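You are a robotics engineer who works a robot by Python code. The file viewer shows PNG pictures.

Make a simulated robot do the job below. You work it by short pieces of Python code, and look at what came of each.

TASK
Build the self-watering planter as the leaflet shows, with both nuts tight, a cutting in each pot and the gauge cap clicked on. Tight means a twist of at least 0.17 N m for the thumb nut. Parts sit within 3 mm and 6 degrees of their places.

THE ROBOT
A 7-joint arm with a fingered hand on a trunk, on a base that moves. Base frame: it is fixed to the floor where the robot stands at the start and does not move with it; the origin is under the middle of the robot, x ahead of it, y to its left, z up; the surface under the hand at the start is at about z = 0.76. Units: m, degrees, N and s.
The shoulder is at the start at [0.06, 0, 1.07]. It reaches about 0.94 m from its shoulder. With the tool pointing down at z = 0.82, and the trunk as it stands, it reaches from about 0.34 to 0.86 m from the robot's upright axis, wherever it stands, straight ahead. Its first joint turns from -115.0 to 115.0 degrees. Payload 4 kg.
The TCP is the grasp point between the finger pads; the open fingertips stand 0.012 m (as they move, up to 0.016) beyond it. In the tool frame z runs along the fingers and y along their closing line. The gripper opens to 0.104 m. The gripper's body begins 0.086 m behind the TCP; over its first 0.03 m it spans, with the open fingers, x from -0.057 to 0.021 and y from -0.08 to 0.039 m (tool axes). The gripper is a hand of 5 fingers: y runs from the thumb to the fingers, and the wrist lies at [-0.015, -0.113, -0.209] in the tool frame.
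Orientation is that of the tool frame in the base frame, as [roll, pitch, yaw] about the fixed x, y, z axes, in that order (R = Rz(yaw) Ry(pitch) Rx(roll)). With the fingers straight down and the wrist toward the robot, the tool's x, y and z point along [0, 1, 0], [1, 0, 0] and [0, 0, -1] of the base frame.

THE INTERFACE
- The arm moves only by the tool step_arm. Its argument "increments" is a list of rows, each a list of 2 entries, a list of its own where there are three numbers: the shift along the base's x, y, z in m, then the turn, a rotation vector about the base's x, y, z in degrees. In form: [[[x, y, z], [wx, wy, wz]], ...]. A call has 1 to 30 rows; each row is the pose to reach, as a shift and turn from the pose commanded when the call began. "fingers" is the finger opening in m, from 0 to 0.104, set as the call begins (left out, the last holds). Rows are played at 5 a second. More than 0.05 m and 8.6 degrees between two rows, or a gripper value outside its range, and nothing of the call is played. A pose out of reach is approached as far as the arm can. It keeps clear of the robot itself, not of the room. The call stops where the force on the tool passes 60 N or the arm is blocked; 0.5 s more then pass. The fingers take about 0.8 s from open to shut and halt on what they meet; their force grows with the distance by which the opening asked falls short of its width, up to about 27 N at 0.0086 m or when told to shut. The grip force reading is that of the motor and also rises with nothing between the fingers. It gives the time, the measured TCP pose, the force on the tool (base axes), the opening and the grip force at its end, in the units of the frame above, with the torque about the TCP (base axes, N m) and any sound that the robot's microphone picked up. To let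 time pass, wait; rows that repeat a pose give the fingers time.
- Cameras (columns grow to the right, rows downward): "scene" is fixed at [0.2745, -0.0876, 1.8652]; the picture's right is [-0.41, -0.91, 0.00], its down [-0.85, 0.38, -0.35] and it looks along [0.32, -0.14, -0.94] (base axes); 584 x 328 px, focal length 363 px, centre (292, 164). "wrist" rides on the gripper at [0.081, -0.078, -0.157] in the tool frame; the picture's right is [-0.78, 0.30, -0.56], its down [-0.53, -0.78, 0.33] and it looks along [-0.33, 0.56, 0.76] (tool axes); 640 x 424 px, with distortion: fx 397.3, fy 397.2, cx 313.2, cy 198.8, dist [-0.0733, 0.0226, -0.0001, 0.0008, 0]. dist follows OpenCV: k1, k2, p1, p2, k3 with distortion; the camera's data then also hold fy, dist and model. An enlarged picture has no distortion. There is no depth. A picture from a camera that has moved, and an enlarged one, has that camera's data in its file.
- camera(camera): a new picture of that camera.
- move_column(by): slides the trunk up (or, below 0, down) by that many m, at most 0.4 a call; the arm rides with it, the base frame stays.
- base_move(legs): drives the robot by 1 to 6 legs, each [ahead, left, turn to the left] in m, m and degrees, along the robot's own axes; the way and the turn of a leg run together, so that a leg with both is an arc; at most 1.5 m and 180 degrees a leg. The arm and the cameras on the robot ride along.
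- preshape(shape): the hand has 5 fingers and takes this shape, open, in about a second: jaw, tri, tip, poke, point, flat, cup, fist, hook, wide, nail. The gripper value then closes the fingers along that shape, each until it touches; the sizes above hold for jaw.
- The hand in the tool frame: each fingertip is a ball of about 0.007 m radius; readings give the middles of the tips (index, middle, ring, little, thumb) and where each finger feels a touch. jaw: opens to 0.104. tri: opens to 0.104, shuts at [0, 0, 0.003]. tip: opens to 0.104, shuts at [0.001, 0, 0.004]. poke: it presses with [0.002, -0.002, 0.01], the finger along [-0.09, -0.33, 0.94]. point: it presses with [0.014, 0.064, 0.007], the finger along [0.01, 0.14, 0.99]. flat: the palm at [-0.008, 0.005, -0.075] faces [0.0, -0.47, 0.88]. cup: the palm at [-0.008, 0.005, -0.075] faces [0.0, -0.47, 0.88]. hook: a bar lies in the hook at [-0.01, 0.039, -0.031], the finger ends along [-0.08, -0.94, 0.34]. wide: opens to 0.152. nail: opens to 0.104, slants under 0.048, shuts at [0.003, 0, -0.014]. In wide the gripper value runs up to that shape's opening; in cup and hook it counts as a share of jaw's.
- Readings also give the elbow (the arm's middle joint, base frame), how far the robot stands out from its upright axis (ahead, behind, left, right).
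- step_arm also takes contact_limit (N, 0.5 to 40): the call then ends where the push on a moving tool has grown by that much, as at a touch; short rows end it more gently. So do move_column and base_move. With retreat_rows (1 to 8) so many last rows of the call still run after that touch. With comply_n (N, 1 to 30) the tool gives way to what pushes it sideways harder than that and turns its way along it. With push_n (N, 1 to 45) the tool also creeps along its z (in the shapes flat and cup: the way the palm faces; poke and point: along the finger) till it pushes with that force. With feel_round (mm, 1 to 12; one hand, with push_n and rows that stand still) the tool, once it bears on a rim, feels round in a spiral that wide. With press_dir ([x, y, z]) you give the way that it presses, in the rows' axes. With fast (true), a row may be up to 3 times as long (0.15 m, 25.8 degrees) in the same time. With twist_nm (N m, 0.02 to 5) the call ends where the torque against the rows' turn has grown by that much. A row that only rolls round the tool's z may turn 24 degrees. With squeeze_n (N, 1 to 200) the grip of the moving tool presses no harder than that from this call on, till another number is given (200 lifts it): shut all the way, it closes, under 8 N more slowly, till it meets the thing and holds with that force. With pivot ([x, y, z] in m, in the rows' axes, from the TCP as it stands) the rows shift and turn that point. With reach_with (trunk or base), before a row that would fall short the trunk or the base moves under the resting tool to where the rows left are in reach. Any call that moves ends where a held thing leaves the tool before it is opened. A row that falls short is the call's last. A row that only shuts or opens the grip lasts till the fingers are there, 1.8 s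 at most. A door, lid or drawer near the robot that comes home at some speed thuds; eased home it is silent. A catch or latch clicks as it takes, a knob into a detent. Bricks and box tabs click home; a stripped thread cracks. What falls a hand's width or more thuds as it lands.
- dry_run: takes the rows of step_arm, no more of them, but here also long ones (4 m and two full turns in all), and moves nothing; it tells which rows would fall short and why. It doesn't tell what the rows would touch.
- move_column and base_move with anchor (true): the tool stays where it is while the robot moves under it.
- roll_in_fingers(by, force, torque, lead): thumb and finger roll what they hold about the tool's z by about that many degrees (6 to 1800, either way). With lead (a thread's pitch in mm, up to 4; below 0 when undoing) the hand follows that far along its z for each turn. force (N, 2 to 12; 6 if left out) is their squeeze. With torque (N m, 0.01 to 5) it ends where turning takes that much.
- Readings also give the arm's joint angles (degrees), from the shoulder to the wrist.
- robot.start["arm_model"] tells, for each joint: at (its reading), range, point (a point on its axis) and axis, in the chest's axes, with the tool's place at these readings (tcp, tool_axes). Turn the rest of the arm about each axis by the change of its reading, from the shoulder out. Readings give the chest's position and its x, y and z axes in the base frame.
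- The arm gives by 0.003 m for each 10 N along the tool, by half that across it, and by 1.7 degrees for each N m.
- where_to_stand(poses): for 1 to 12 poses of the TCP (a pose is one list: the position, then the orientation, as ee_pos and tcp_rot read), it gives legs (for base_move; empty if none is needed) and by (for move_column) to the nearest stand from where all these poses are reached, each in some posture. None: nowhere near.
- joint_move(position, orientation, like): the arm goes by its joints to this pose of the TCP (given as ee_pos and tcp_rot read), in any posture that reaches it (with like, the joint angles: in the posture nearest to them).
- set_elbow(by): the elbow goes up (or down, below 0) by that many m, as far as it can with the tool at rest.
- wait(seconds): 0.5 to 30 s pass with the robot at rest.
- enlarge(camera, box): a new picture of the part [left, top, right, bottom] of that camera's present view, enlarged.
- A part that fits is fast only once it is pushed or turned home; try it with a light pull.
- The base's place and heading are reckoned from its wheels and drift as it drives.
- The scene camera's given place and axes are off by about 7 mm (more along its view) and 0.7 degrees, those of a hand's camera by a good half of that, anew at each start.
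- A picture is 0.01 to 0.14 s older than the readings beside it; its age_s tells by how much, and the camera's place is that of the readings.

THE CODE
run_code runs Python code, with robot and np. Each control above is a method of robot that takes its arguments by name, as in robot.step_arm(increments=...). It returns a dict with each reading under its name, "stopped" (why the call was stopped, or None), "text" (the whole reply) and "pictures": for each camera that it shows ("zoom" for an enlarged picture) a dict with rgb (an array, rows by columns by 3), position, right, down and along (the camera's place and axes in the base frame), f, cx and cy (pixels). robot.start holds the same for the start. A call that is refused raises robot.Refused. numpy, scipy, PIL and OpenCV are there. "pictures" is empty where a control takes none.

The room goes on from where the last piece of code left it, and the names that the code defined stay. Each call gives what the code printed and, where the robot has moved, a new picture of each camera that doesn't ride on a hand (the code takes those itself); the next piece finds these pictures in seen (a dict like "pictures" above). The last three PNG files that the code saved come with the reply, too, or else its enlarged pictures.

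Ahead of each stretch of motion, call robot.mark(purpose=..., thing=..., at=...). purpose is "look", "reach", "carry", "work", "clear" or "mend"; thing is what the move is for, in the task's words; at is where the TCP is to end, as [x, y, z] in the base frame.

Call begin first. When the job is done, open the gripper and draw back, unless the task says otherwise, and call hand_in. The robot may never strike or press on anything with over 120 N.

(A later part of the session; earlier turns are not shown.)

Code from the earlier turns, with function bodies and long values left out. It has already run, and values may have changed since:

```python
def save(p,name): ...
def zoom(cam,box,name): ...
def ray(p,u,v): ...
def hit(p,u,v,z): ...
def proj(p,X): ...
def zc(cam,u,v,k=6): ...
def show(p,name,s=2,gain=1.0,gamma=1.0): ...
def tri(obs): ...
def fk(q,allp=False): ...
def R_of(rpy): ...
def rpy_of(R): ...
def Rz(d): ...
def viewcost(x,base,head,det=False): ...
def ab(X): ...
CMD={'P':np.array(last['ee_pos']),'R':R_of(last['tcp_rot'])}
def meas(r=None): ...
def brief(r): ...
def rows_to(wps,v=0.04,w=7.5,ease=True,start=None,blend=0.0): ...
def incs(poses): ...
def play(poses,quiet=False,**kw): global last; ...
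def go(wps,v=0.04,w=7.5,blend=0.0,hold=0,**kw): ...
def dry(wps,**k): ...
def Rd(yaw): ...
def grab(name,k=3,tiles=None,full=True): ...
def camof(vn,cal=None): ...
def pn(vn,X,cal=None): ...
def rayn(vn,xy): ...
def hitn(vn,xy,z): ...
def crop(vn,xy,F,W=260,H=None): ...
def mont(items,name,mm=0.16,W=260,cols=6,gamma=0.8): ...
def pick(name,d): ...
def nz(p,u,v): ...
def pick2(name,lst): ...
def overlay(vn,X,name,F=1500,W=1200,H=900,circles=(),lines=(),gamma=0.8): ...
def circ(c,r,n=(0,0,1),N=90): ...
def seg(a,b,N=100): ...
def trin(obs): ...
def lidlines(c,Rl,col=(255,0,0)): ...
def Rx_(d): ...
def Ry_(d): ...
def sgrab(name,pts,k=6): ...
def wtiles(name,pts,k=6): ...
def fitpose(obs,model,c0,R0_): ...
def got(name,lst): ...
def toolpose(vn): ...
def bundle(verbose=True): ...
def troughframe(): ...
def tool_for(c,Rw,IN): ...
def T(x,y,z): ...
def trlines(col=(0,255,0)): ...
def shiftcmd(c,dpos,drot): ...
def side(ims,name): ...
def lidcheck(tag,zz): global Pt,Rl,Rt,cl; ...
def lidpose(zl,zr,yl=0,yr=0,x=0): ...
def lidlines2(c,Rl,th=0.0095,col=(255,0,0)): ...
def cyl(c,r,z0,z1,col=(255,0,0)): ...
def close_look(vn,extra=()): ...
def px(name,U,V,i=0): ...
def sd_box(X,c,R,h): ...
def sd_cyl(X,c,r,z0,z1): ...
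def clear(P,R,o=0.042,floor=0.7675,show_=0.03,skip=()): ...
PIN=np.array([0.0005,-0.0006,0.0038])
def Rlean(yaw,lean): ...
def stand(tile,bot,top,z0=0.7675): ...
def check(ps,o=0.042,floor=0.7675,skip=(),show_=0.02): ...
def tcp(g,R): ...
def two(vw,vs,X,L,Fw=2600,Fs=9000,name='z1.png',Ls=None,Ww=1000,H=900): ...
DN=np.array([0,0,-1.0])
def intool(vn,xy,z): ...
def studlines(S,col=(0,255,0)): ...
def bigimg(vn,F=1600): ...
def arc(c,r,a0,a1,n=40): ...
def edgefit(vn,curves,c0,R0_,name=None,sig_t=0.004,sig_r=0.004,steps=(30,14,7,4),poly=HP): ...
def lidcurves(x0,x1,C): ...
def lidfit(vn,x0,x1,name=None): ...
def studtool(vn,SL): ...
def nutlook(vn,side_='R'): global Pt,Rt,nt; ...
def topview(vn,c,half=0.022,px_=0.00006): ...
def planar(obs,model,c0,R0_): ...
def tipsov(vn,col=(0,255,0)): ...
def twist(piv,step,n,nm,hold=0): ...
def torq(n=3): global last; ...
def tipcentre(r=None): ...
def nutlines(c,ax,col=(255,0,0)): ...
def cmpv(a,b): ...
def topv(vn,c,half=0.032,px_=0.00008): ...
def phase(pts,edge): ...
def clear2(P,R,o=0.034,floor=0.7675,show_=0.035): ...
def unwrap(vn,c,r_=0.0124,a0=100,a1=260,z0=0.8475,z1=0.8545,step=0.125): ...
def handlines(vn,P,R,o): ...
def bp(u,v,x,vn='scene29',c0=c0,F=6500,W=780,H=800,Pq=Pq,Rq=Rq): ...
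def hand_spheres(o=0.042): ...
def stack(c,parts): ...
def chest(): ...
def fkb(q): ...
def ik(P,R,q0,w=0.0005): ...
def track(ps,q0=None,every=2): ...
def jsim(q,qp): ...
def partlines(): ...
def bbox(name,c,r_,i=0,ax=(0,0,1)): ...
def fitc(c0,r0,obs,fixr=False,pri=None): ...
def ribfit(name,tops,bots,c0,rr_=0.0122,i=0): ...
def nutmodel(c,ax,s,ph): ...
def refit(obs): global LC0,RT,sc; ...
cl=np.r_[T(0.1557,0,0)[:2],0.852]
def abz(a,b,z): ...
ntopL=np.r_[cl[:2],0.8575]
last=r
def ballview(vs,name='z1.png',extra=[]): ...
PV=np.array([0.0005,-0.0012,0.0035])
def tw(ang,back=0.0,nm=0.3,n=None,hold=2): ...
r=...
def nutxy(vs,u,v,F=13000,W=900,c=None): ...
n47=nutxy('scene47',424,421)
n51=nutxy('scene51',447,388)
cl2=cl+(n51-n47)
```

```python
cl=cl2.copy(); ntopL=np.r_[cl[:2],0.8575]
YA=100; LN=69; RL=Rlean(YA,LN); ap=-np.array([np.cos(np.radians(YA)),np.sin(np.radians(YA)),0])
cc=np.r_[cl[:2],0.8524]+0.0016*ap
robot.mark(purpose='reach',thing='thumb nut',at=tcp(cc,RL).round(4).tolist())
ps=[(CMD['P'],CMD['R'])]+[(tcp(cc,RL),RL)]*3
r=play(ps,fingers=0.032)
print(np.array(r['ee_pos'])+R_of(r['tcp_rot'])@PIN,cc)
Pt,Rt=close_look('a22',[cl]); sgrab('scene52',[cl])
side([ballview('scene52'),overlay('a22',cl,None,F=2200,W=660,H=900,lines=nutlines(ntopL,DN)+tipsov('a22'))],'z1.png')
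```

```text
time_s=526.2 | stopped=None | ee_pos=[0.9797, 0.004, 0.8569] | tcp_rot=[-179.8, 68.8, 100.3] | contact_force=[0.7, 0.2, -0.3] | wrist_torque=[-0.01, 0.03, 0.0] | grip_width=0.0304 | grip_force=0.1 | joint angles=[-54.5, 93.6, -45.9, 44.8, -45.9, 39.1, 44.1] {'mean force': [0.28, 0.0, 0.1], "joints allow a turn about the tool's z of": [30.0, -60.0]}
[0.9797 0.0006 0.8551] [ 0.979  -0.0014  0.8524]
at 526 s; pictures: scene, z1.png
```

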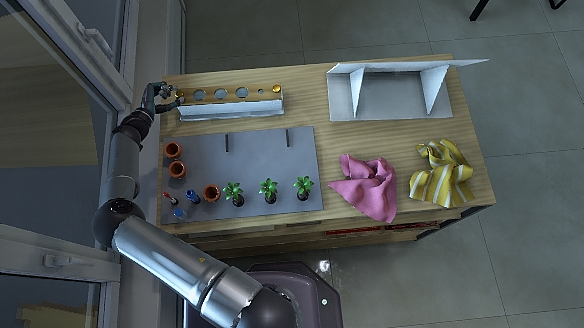

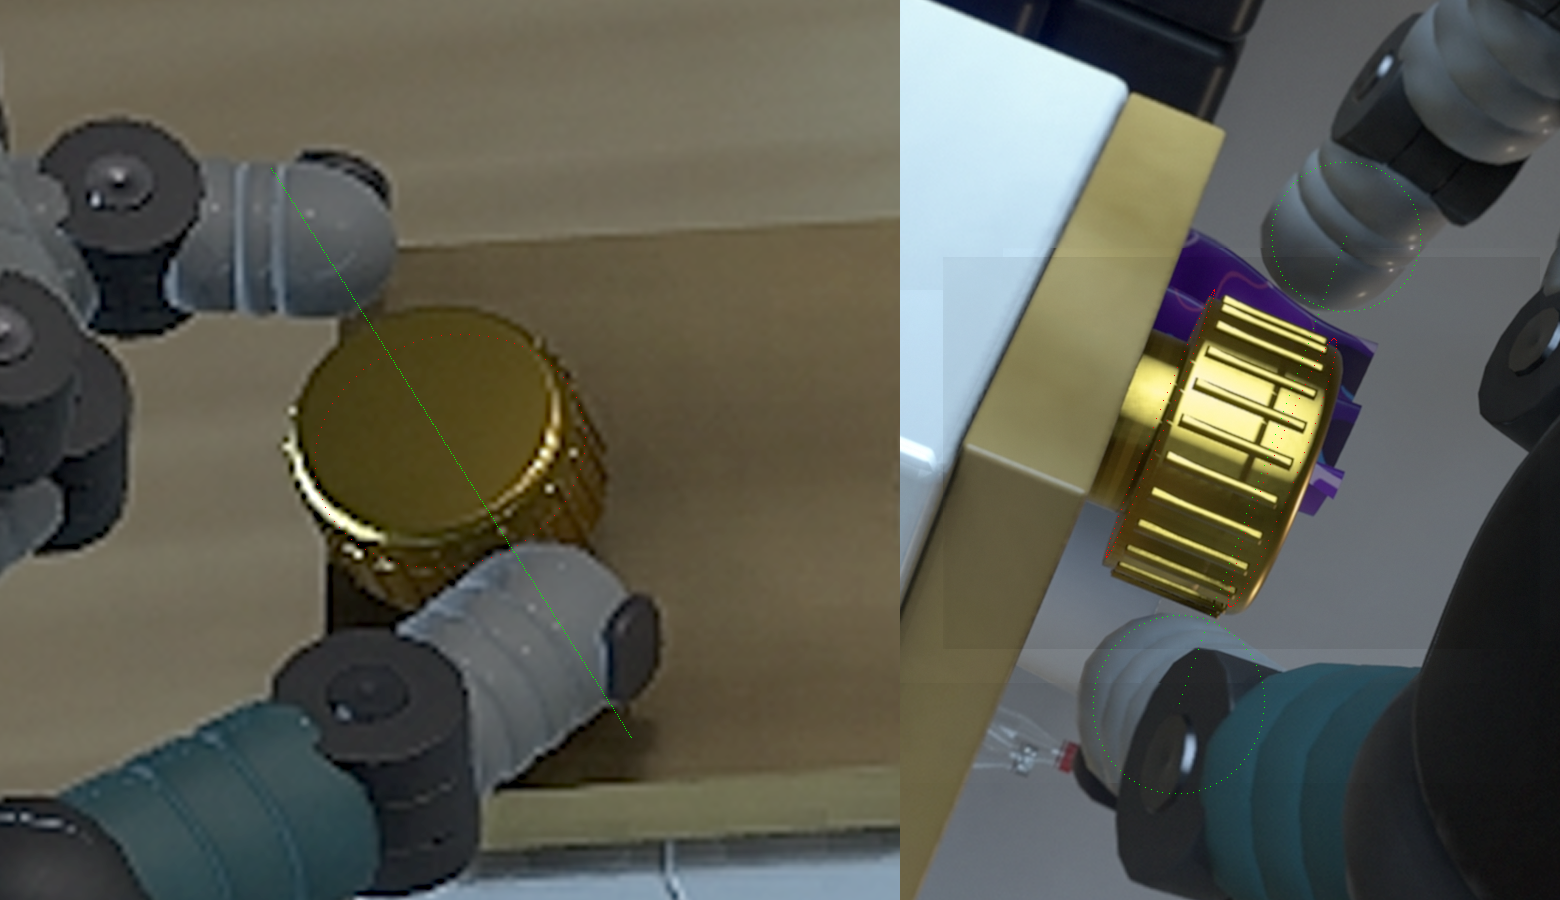

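```python
cc=cc+[0,0,-0.0026]
r=play([(tcp(cc,RL),RL)]*3,quiet=True)
print(np.array(r['ee_pos'])+R_of(r['tcp_rot'])@PIN,cc)
r=play([(CMD['P'],CMD['R'])]*4,fingers=0.0,squeeze_n=24)
print(r['fingertips'],np.array(r['ee_pos'])+R_of(r['tcp_rot'])@PIN)
T0,F0=torq(2)
Pt,Rt=close_look('a23',[cl]); sgrab('scene53',[cl])
side([ballview('scene53'),overlay('a23',cl,None,F=2200,W=660,H=900,lines=nutlines(ntopL,DN)+tipsov('a23'))],'z1.png')
```

```text
[ 0.9802 -0.0004  0.8533] [ 0.979  -0.0014  0.8498]
time_s=529.0 | stopped=None | ee_pos=[0.9803, 0.0031, 0.8547] | tcp_rot=[-179.8, 68.8, 100.2] | contact_force=[-0.1, -0.1, -0.8] | wrist_torque=[-0.01, 0.04, 0.01] | grip_width=0.0156 | grip_force=10.9 | joint angles=[-54.4, 93.9, -45.8, 44.3, -45.8, 39.4, 44.1] {'mean force': [0.44, -0.6, 0.08], 'touch': [[0.0006, 0.011, 0.0038], None, None, None, [0.0002, -0.0138, 0.0028]], "joints allow a turn about the tool's z of": [30.0, -60.0]}
[[-0.0001, 0.015, 0.0051], [-0.0075, -0.0025, -0.0587], [-0.0251, -0.0063, -0.0662], [-0.0373, -0.0068, -0.0703], [0.001, -0.0187, 0.0024]] [ 0.9803 -0.0003  0.8529]
torque [ 0.   -0.02 -0.04] [-0.03, -0.05] force [ 1.08 -0.79 -0.12]
at 530 s; pictures: scene, z1.png
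```

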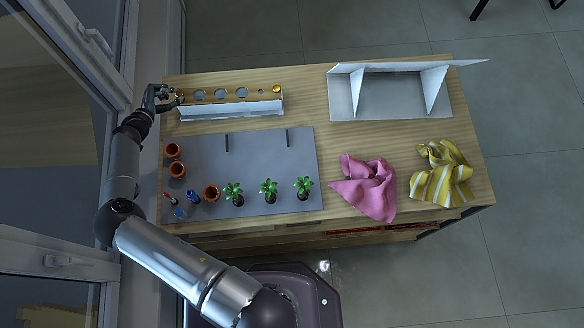

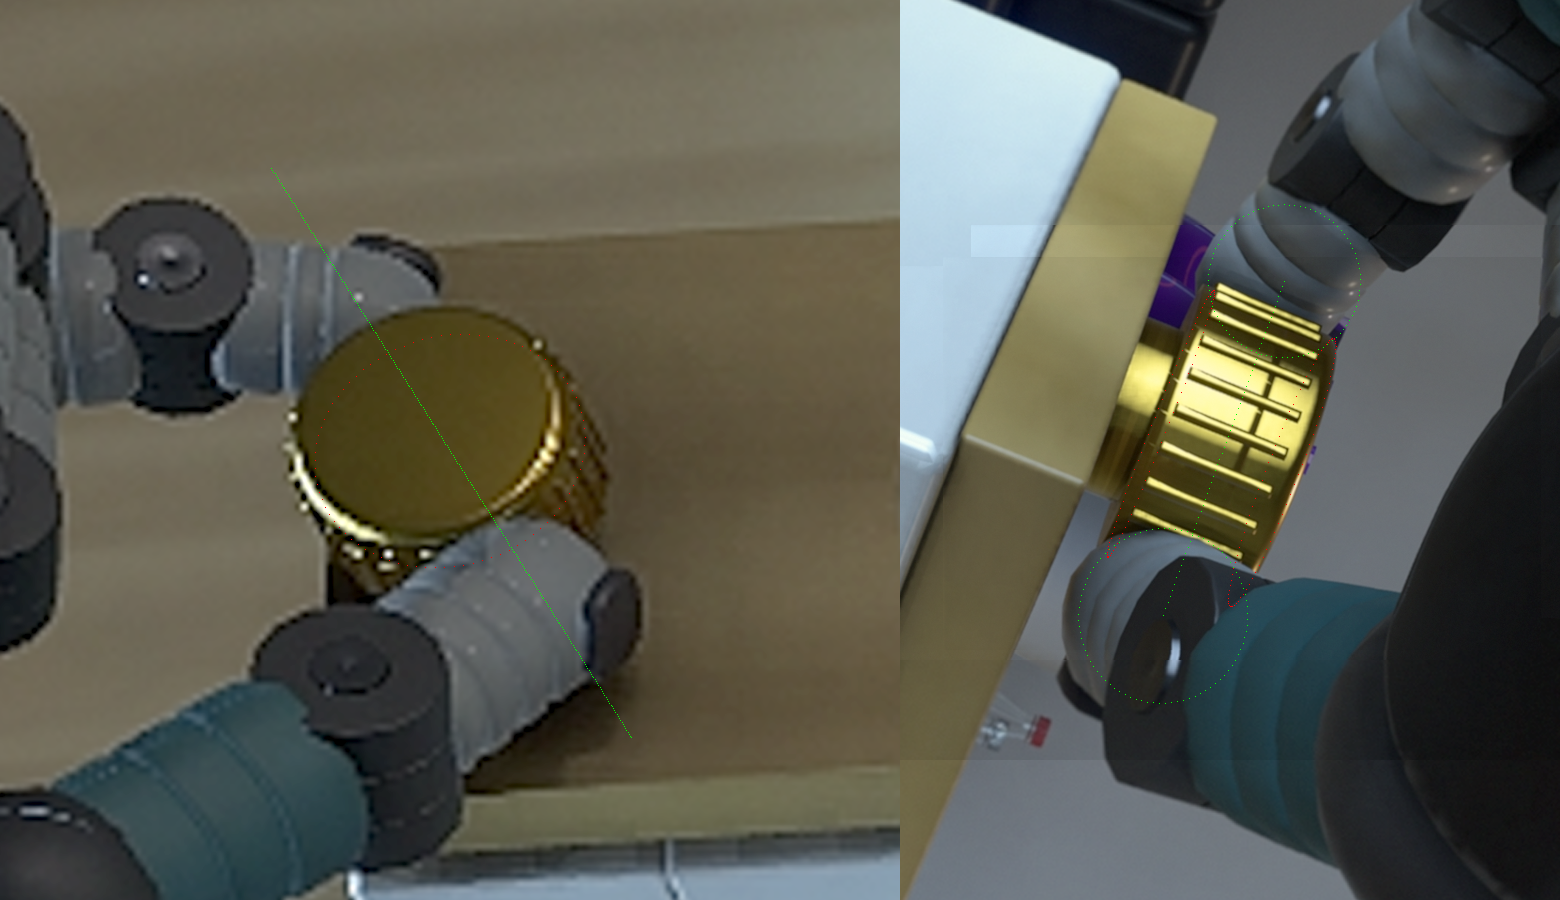

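```python
cc=cc+[0,0,-0.0009]
r=play([(tcp(cc,RL),RL)]*2,fingers=0.028,quiet=True)
r=play([(CMD['P'],CMD['R'])]*1,fingers=0.0,squeeze_n=9)
r=play([(CMD['P'],CMD['R'])]*3,squeeze_n=24)
print(r['fingertips'],np.array(r['ee_pos'])+R_of(r['tcp_rot'])@PIN)
T0,F0=torq(2); print(last['grip_force'],last['grip_width'])
Pt,Rt=close_look('a24',[cl]); sgrab('scene54',[cl])
side([ballview('scene54'),overlay('a24',cl,None,F=2200,W=660,H=900,lines=nutlines(ntopL,DN)+tipsov('a24'))],'z1.png')
```

```text
time_s=533.1 | stopped=None | ee_pos=[0.9799, 0.0037, 0.8537] | tcp_rot=[-179.8, 68.8, 100.2] | contact_force=[-1.7, 0.4, 0.7] | wrist_torque=[0.02, -0.03, -0.06] | grip_width=0.0198 | grip_force=8.5 | joint angles=[-54.3, 94.1, -45.8, 44.1, -45.8, 39.4, 44.2] {'mean force': [-0.97, -0.06, 0.2], 'touch': [[0.001, 0.0117, 0.0039], None, None, None, [-0.0009, -0.0134, 0.0038]], "joints allow a turn about the tool's z of": [30.0, -60.0]}
time_s=533.9 | stopped=None | ee_pos=[0.9786, 0.0045, 0.8529] | tcp_rot=[-179.8, 68.8, 100.4] | contact_force=[-3.7, 1.3, -1.1] | wrist_torque=[-0.03, -0.02, 0.03] | grip_width=0.0176 | grip_force=24.2 | joint angles=[-54.4, 94.1, -45.8, 44.2, -45.8, 39.3, 44.3] {'mean force': [-2.68, 0.31, -0.01], 'touch': [[-0.0002, 0.0118, 0.0048], None, None, None, [-0.0013, -0.0125, 0.0033]], "joints allow a turn about the tool's z of": [30.0, -60.0]}
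[[-0.0004, 0.0148, 0.0028], [-0.0092, -0.0021, -0.058], [-0.026, -0.0053, -0.0647], [-0.0371, -0.0059, -0.0698], [0.0008, -0.0173, 0.0031]] [0.9786 0.0011 0.8511]
torque [ 0.005 -0.02   0.01 ] [0.02, 0.0] force [-3.53  0.99 -0.24]
23.4 0.0176
at 535 s; pictures: scene, z1.png
```

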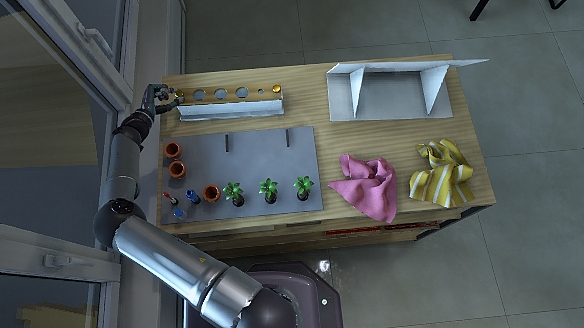

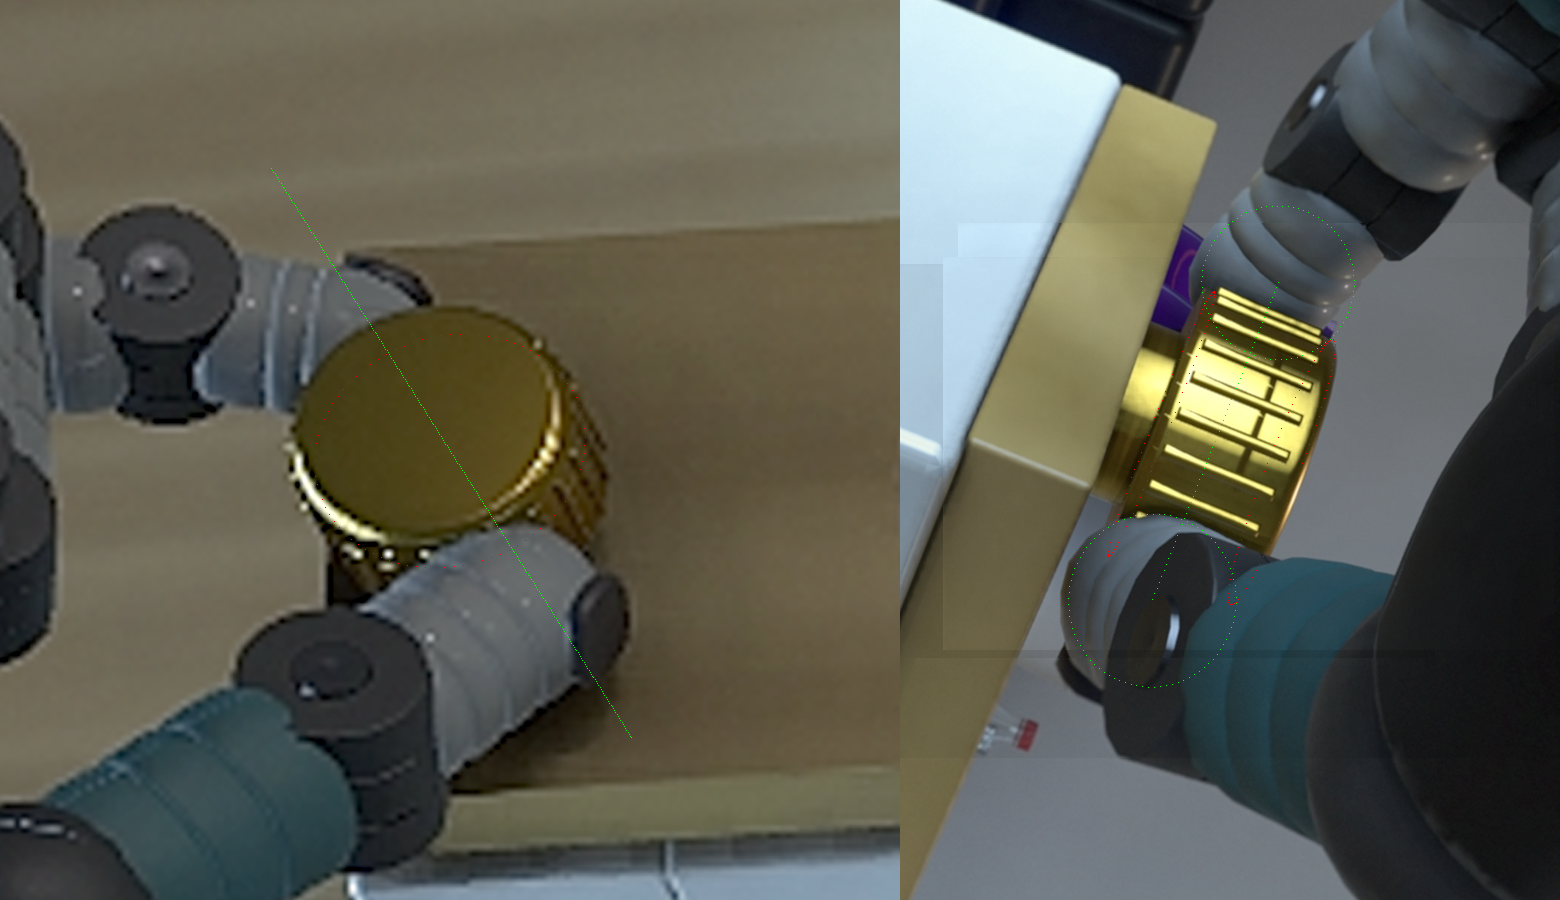

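```python
robot.mark(purpose='work',thing='thumb nut',at=CMD['P'].round(4).tolist())
def comps(r):
    Pm,Rm=meas(r); a_=Rm[:,2].copy(); a_[2]=0; a_/=np.linalg.norm(a_); F=np.array(r.get('mean force',r['contact_force'])); return F@a_,F@Rm[:,1],F[2]
fa,fy,fz=comps(last)
for i in range(5):
    CMD['P']=CMD['P']+CMD['R'][:,1]*np.clip(fy*0.0002,-0.0008,0.0008)+[0,0,np.clip((fz-1)*0.00015,-0.0005,0.0005)]
    r,_=tw(2.2,-np.clip((fa+4.2)*0.0003,-0.0008,0.0009),nm=0.3,n=1,hold=2)
    fa,fy,fz=comps(r)
    if r['stopped'] or r['wrist_torque'][2]>=0.24 or r['grip_force']<18: break
T1,F1_=torq(3); print(last['fingertips'],last['touch'])
Pt,Rt=close_look('a25',[cl]); sgrab('scene55',[cl])
side([ballview('scene55'),overlay('a25',cl,None,F=2200,W=660,H=900,lines=nutlines(ntopL,DN)+tipsov('a25'))],'z1.png')
```

```text
yaw 98.4 stop None Tz -0.05 F along -1.7 across -2.9 up -0.12 grip 24.0 0.0176 pinch [ 0.98   -0.0004  0.8518] 
yaw 96.6 stop None Tz -0.01 F along -2.3 across -2.8 up 0.02 grip 23.6 0.0176 pinch [ 0.9799 -0.0003  0.8518] 
yaw 94.3 stop None Tz 0.01 F along -2.6 across -2.8 up 0.34 grip 23.6 0.0175 pinch [0.9811 0.0003 0.8504] 
yaw 92.0 stop None Tz 0.06 F along -2.5 across -2.2 up 0.45 grip 24.0 0.0176 pinch [ 0.9802 -0.0022  0.8499] 
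yaw 89.9 stop None Tz 0.09 F along -2.8 across -0.7 up 0.17 grip 23.7 0.0176 pinch [ 0.9802 -0.0025  0.8498] 
torque [ 0.01 -0.02  0.1 ] [0.1, 0.1, 0.1] force [-0.05  3.   -0.17]
[[-0.0004, 0.0148, 0.0028], [-0.0088, -0.0017, -0.0599], [-0.026, -0.0053, -0.0647], [-0.0371, -0.0059, -0.0698], [0.0001, -0.0163, 0.0031]] [[-0.0003, 0.0122, 0.0028], None, None, None, [-0.0003, -0.0127, 0.0036]]
at 540 s; pictures: scene, z1.png
```

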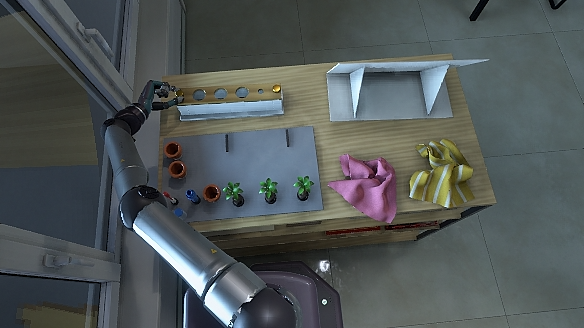

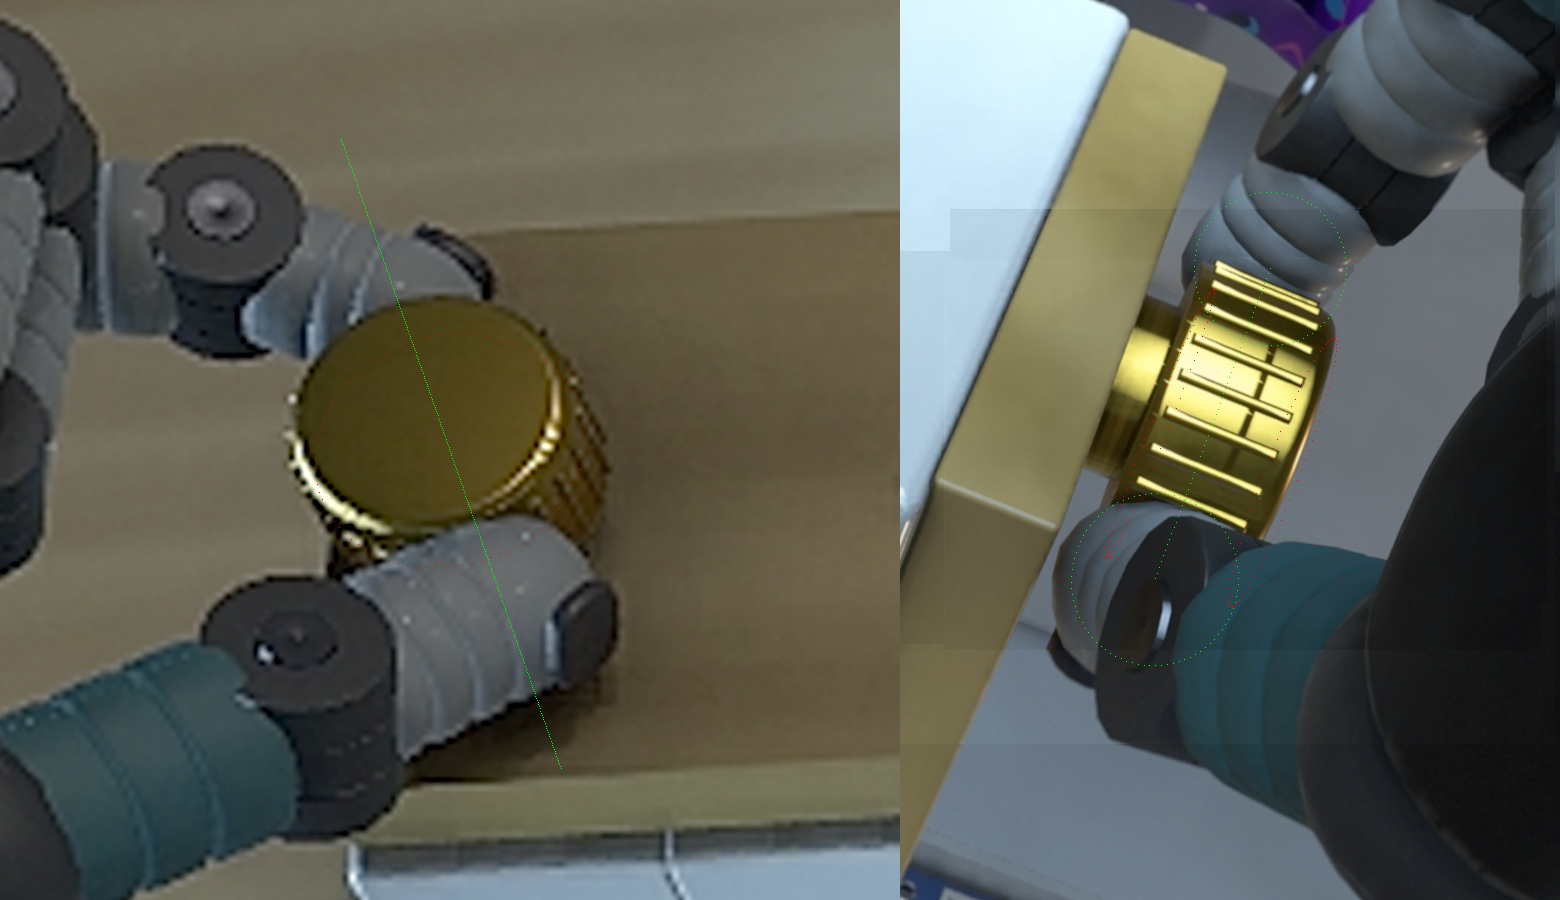

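```python
IV=np.array([0,0.0148,0.0035])
def tw_about(piv,ang,dlean=0.0,hold=2,**kw):
    P,R=CMD['P'].copy(),CMD['R'].copy(); c_=P+R@piv; Rn=Rz(-ang)@R@Ry_(-dlean)
    r=play([(c_-Rn@piv,Rn)]*(1+hold),quiet=True,**kw); fa,fy,fz=comps(r); Pm,Rm=meas(r)
    print('yaw',r['tcp_rot'],'stop',r['stopped'],'Tz',r['wrist_torque'][2],'F',np.round([fa,fy,fz],1),'grip',r['grip_force'],r['grip_width'],'pinch',(Pm+Rm@PIN).round(4),'j4',r['joint angles'][3],r.get('sound',''))
    return r
for i in range(3):
    r=tw_about(IV,2.0,-1.5)
    if r['stopped'] or r['wrist_torque'][2]>=0.24 or r['grip_force']<18: break
T1,F1_=torq(3); print(last['fingertips'],last['touch'])
Pt,Rt=close_look('a26',[cl]); sgrab('scene56',[cl])
side([ballview('scene56'),overlay('a26',cl,None,F=2200,W=660,H=900,lines=nutlines(ntopL,DN)+tipsov('a26'))],'z1.png')
```

```text
yaw [-179.4, 67.5, 88.1] stop None Tz 0.1 F [-2.7 -0.8 -0.2] grip 24.4 0.0176 pinch [ 0.9804 -0.0026  0.8496] j4 18.4 
yaw [-179.9, 66.0, 85.5] stop None Tz 0.14 F [-1.9 -2.1  0.1] grip 24.1 0.0173 pinch [ 0.9806 -0.0013  0.8493] j4 11.4 
yaw [179.7, 64.3, 83.4] stop None Tz 0.14 F [-1.8 -0.9 -0.7] grip 24.3 0.0173 pinch [ 0.9806 -0.0013  0.8493] j4 4.0 
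torque [-0.01  -0.063  0.13 ] [0.13, 0.12, 0.14] force [ 0.95  1.81 -1.32]
[[-0.0004, 0.0148, 0.0028], [-0.0088, -0.0017, -0.0599], [-0.0251, -0.0045, -0.0662], [-0.0362, -0.0064, -0.0711], [0.0008, -0.0165, 0.0033]] [[-0.0004, 0.0106, 0.0027], None, None, None, [-0.0009, -0.0125, 0.0035]]
at 544 s; pictures: scene, z1.png
```

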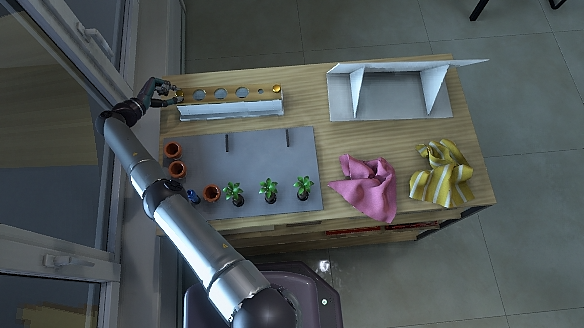

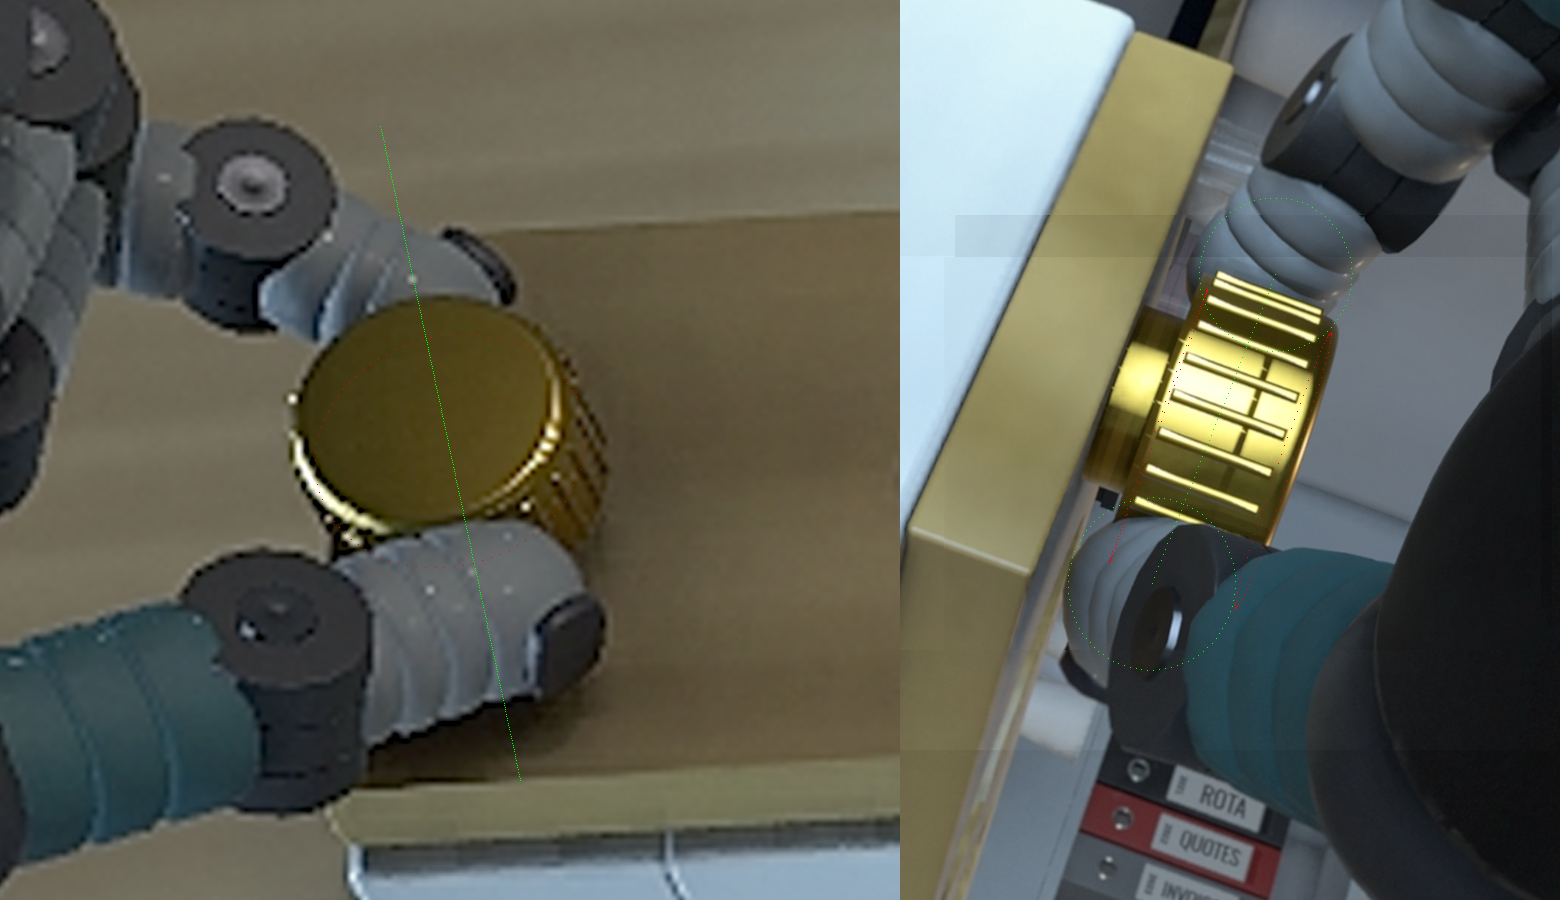

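```python
cl=cl+(nutxy('scene56',424,411)-nutxy('scene52',424,421)); ntopL=np.r_[cl[:2],0.8575]; print(cl)
YA=114; LN=69; RL=Rlean(YA,LN); ap=-np.array([np.cos(np.radians(YA)),np.sin(np.radians(YA)),0])
cc=np.r_[cl[:2],0.8519]+0.002*ap
print(clear2(tcp(cc,RL),RL))
robot.mark(purpose='reach',thing='thumb nut',at=tcp(cc,RL).round(4).tolist())
g0=CMD['P']+CMD['R']@PIN
ps=[(CMD['P'],CMD['R'])]+[(tcp(g0+(cc-g0)*s,Rlean(83.5+(YA-83.5)*s,64.5+(LN-64.5)*s)),Rlean(83.5+(YA-83.5)*s,64.5+(LN-64.5)*s)) for s in (0.1,0.3,0.5,0.7,0.9,1,1)]
r=play(ps,fingers=0.033)
print(np.array(r['ee_pos'])+R_of(r['tcp_rot'])@PIN,cc)
Pt,Rt=close_look('a27',[cl]); sgrab('scene57',[cl])
side([ballview('scene57'),overlay('a27',cl,None,F=2200,W=660,H=900,lines=nutlines(ntopL,DN)+tipsov('a27'))],'z1.png')
```

```text
[ 0.9798 -0.0002  0.852 ]
{'trough': 23, 'pot1': 8}
time_s=546.2 | stopped=None | ee_pos=[0.9834, 0.0026, 0.856] | tcp_rot=[-179.1, 68.8, 114.8] | contact_force=[-0.1, 0.5, 0.2] | wrist_torque=[0.0, -0.03, 0.0] | grip_width=0.035 | grip_force=0.1 | joint angles=[-62.7, 96.9, -61.3, 60.0, -53.9, 15.4, 62.4] {"joints allow a turn about the tool's z of": [20.0, -80.0]}
[ 0.9842 -0.0007  0.8542] [ 0.9806 -0.002   0.8519]
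at 546 s; pictures: scene, z1.png
```

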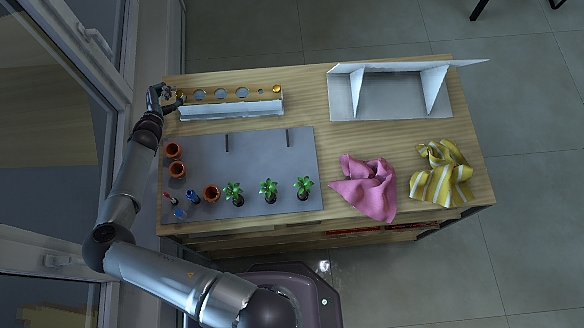

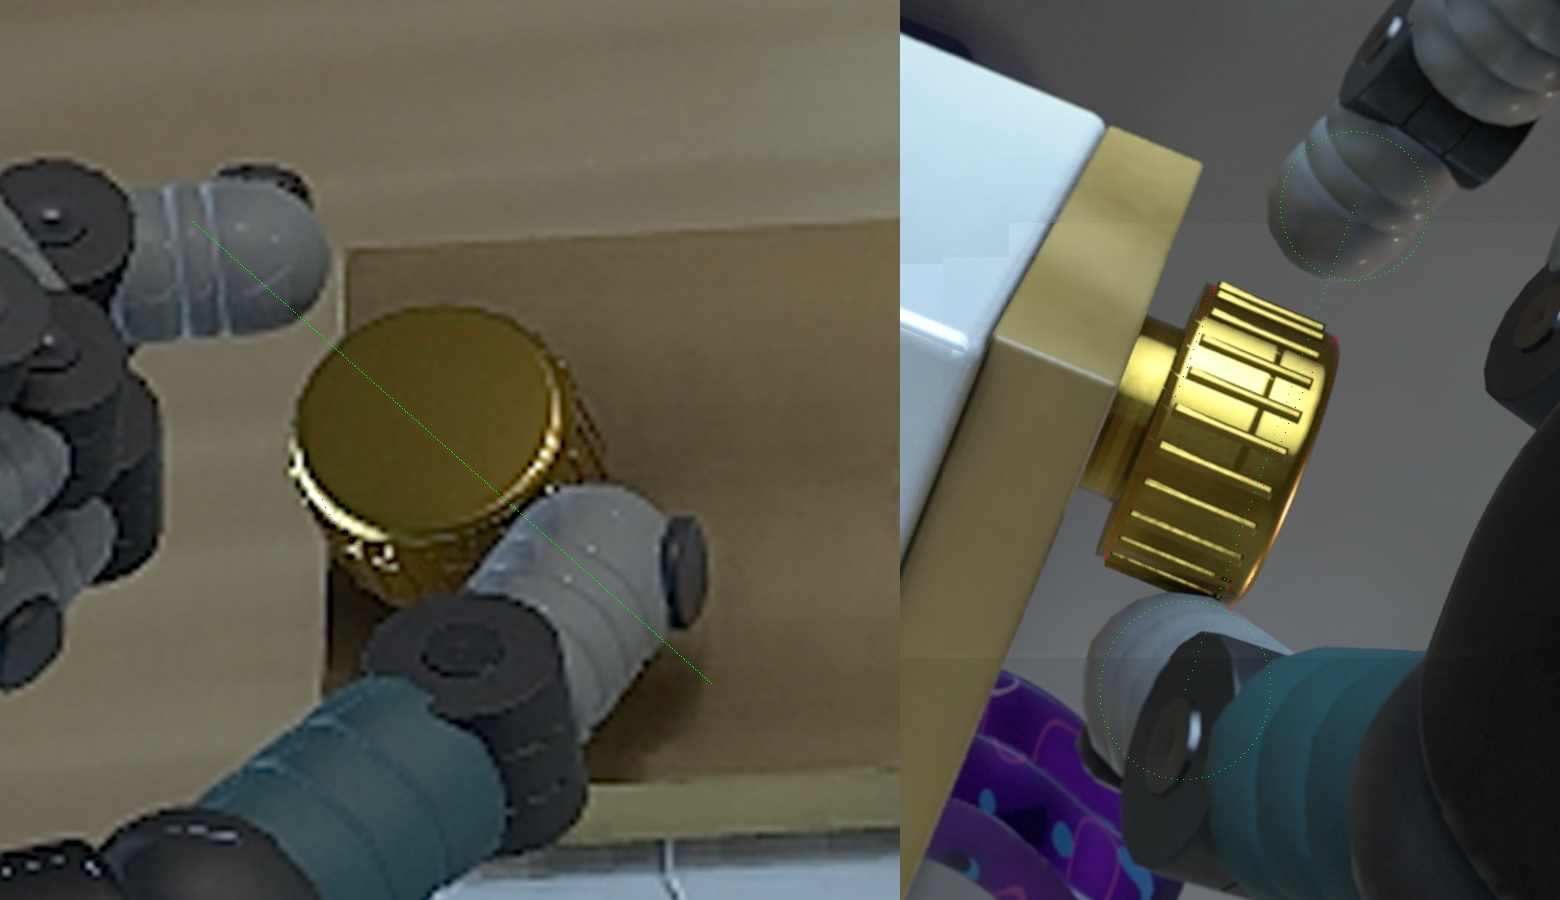

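```python
cc=cc-0.0033*RL[:,1]-0.0008*ap+[0,0,-0.0026]
r=play([(tcp(cc,RL),RL)]*3,quiet=True); print(np.array(r['ee_pos'])+R_of(r['tcp_rot'])@PIN,cc)
r=play([(CMD['P'],CMD['R'])]*1,fingers=0.0,squeeze_n=9,quiet=True)
r=play([(CMD['P'],CMD['R'])]*3,squeeze_n=18)
print(np.round(comps(r),1),np.array(r['ee_pos'])+R_of(r['tcp_rot'])@PIN)
Pt,Rt=close_look('a28',[cl]); sgrab('scene58',[cl])
side([ballview('scene58'),overlay('a28',cl,None,F=2200,W=660,H=900,lines=nutlines(ntopL,DN)+tipsov('a28'))],'z1.png')
```

```text
[ 0.9795 -0.0012  0.8526] [ 0.9772 -0.0026  0.8493]
time_s=549.4 | stopped=None | ee_pos=[0.9782, 0.0015, 0.8532] | tcp_rot=[-179.1, 68.8, 114.8] | contact_force=[-0.2, 0.0, -0.4] | wrist_torque=[0.01, 0.03, 0.01] | grip_width=0.0191 | grip_force=17.8 | joint angles=[-63.4, 97.7, -62.0, 60.7, -53.7, 15.0, 63.6] {'mean force': [-0.4, -0.1, -0.1], 'touch': [[0.0004, 0.0121, 0.0044], None, None, None, [0.0002, -0.0125, 0.0032]], "joints allow a turn about the tool's z of": [10.0, -80.0]}
[-0.1 -0.4 -0.1] [ 0.979  -0.0018  0.8514]
at 549 s; pictures: scene, z1.png
```

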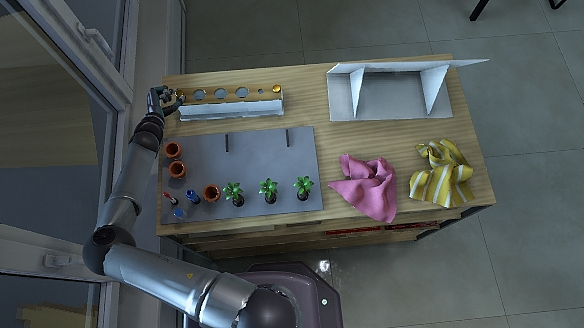

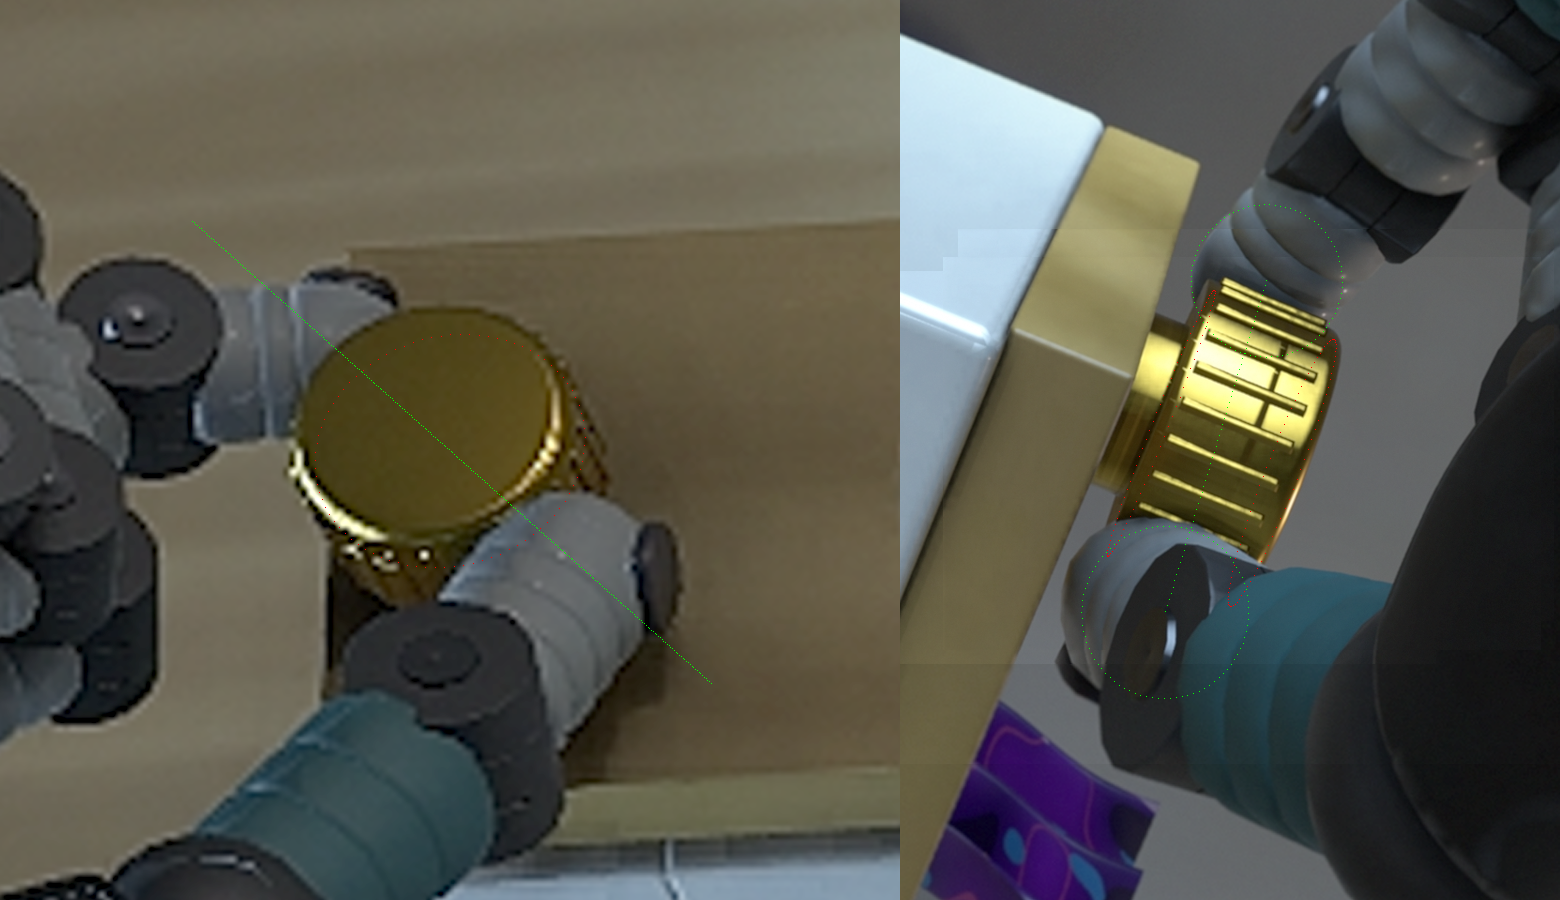

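```python
robot.mark(purpose='work',thing='thumb nut',at=CMD['P'].round(4).tolist())
P,R=CMD['P'].copy(),CMD['R'].copy(); c_=P+R@PV
ps=[(c_+Rz(-a)@(P-c_)+np.array([0.0008,0.0003,0.0008])*min(1,a/16),Rz(-a)@R) for a in (8.4,16.8,25.2)]
r=play(ps,twist_nm=0.2)
print(np.round(comps(r),1),np.array(r['ee_pos'])+R_of(r['tcp_rot'])@PIN)
T1,F1_=torq(2)
Pt,Rt=close_look('a29',[cl]); sgrab('scene59',[cl])
side([ballview('scene59'),overlay('a29',cl,None,F=2200,W=660,H=900,lines=nutlines(ntopL,DN)+tipsov('a29'))],'z1.png')
```

```text
time_s=551.0 | stopped=None | ee_pos=[0.9823, 0.0045, 0.8557] | tcp_rot=[180.0, 68.9, 89.0] | contact_force=[-0.8, 3.2, -0.7] | wrist_torque=[0.02, -0.1, 0.11] | grip_width=0.019 | grip_force=17.9 | joint angles=[-45.7, 99.9, -39.8, 20.7, -40.3, 60.0, 33.4] {'touch': [[0.002, 0.0109, 0.0037], None, None, None, [-0.0003, -0.0128, 0.0033]], "joints allow a turn about the tool's z of": [10.0, -40.0]}
[-3.2 -0.9 -0.7] [0.9816 0.0011 0.8539]
torque [ 0.03  -0.065  0.14 ] [0.15, 0.13] force [-0.34  3.26  0.18]
at 552 s; pictures: scene, z1.png
```

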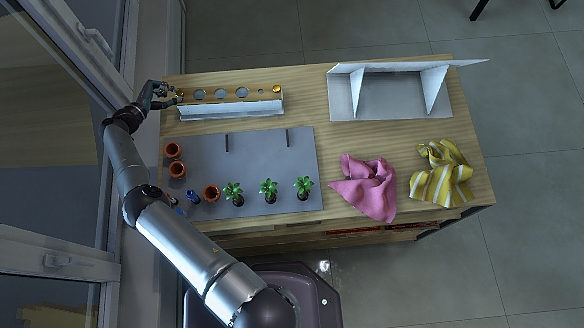

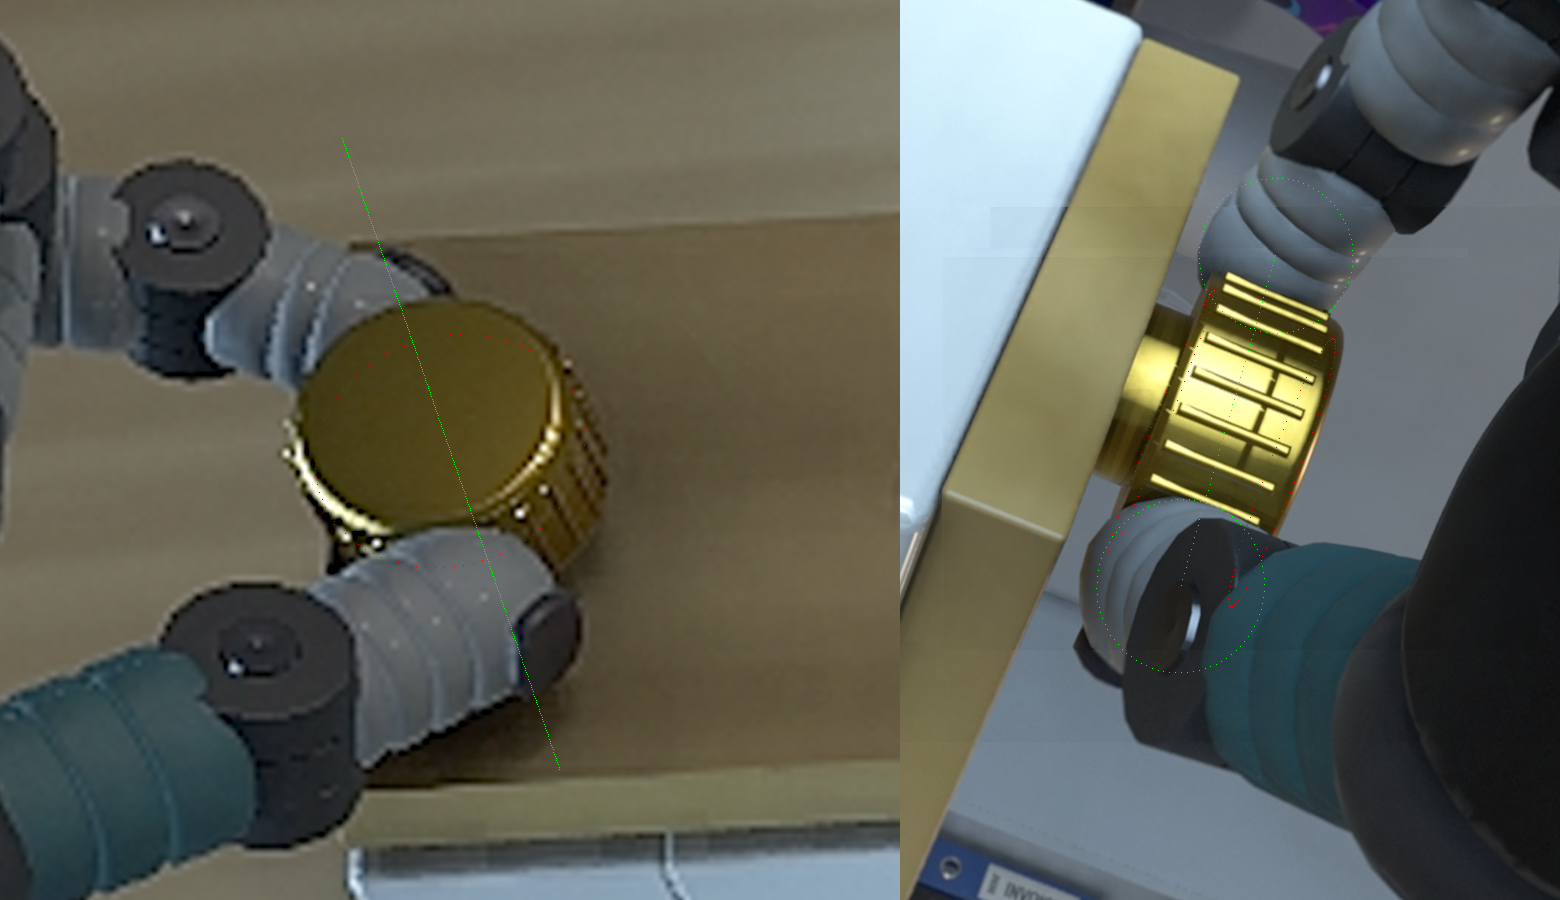

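```python
r=robot.move_column(by=-0.08,anchor=True); last=r; brief(r)
print(np.round(comps(r),1),np.array(r['ee_pos'])+R_of(r['tcp_rot'])@PIN,r['elbow'],r['chest position'],CMD['P']+CMD['R']@PIN)
Pt,Rt=close_look('a30',[cl]); sgrab('scene60',[cl])
side([ballview('scene60'),overlay('a30',cl,None,F=2200,W=660,H=900,lines=nutlines(ntopL,DN)+tipsov('a30'))],'z1.png')
for y in (82,79,76): 
    R_=Rlean(y,68); print(y,robot.dry_run(increments=incs([(CMD['P']+CMD['R']@PIN-R_@PIN,R_)]))['text'].split('\n')[0][:120])
```

```text
time_s=553.7 | stopped=None | ee_pos=[0.982, 0.0045, 0.8562] | tcp_rot=[-179.7, 68.9, 89.3] | contact_force=[-1.3, 4.0, 0.2] | wrist_torque=[0.06, -0.02, 0.1] | grip_width=0.0198 | grip_force=17.9 | joint angles=[-49.9, 88.0, -39.6, 34.5, -41.1, 55.9, 31.2] {'touch': [[0.0018, 0.0114, 0.0038], None, None, None, [0.0023, -0.0137, 0.0033]]}
[-4.  -1.4  0.2] [0.9813 0.0011 0.8544] [0.5509, 0.1533, 1.0904] [0.1984, -0.0064, 1.0762] [ 0.978  -0.0026  0.8501]
82 every row is in reach
79 every row is in reach
76 would fall short: row 1 (row 1: joint 4 at its end (1 is at the shoulder); short by 0.001 m and 4.0 degrees; no clear po
at 554 s; pictures: scene, z1.png
```

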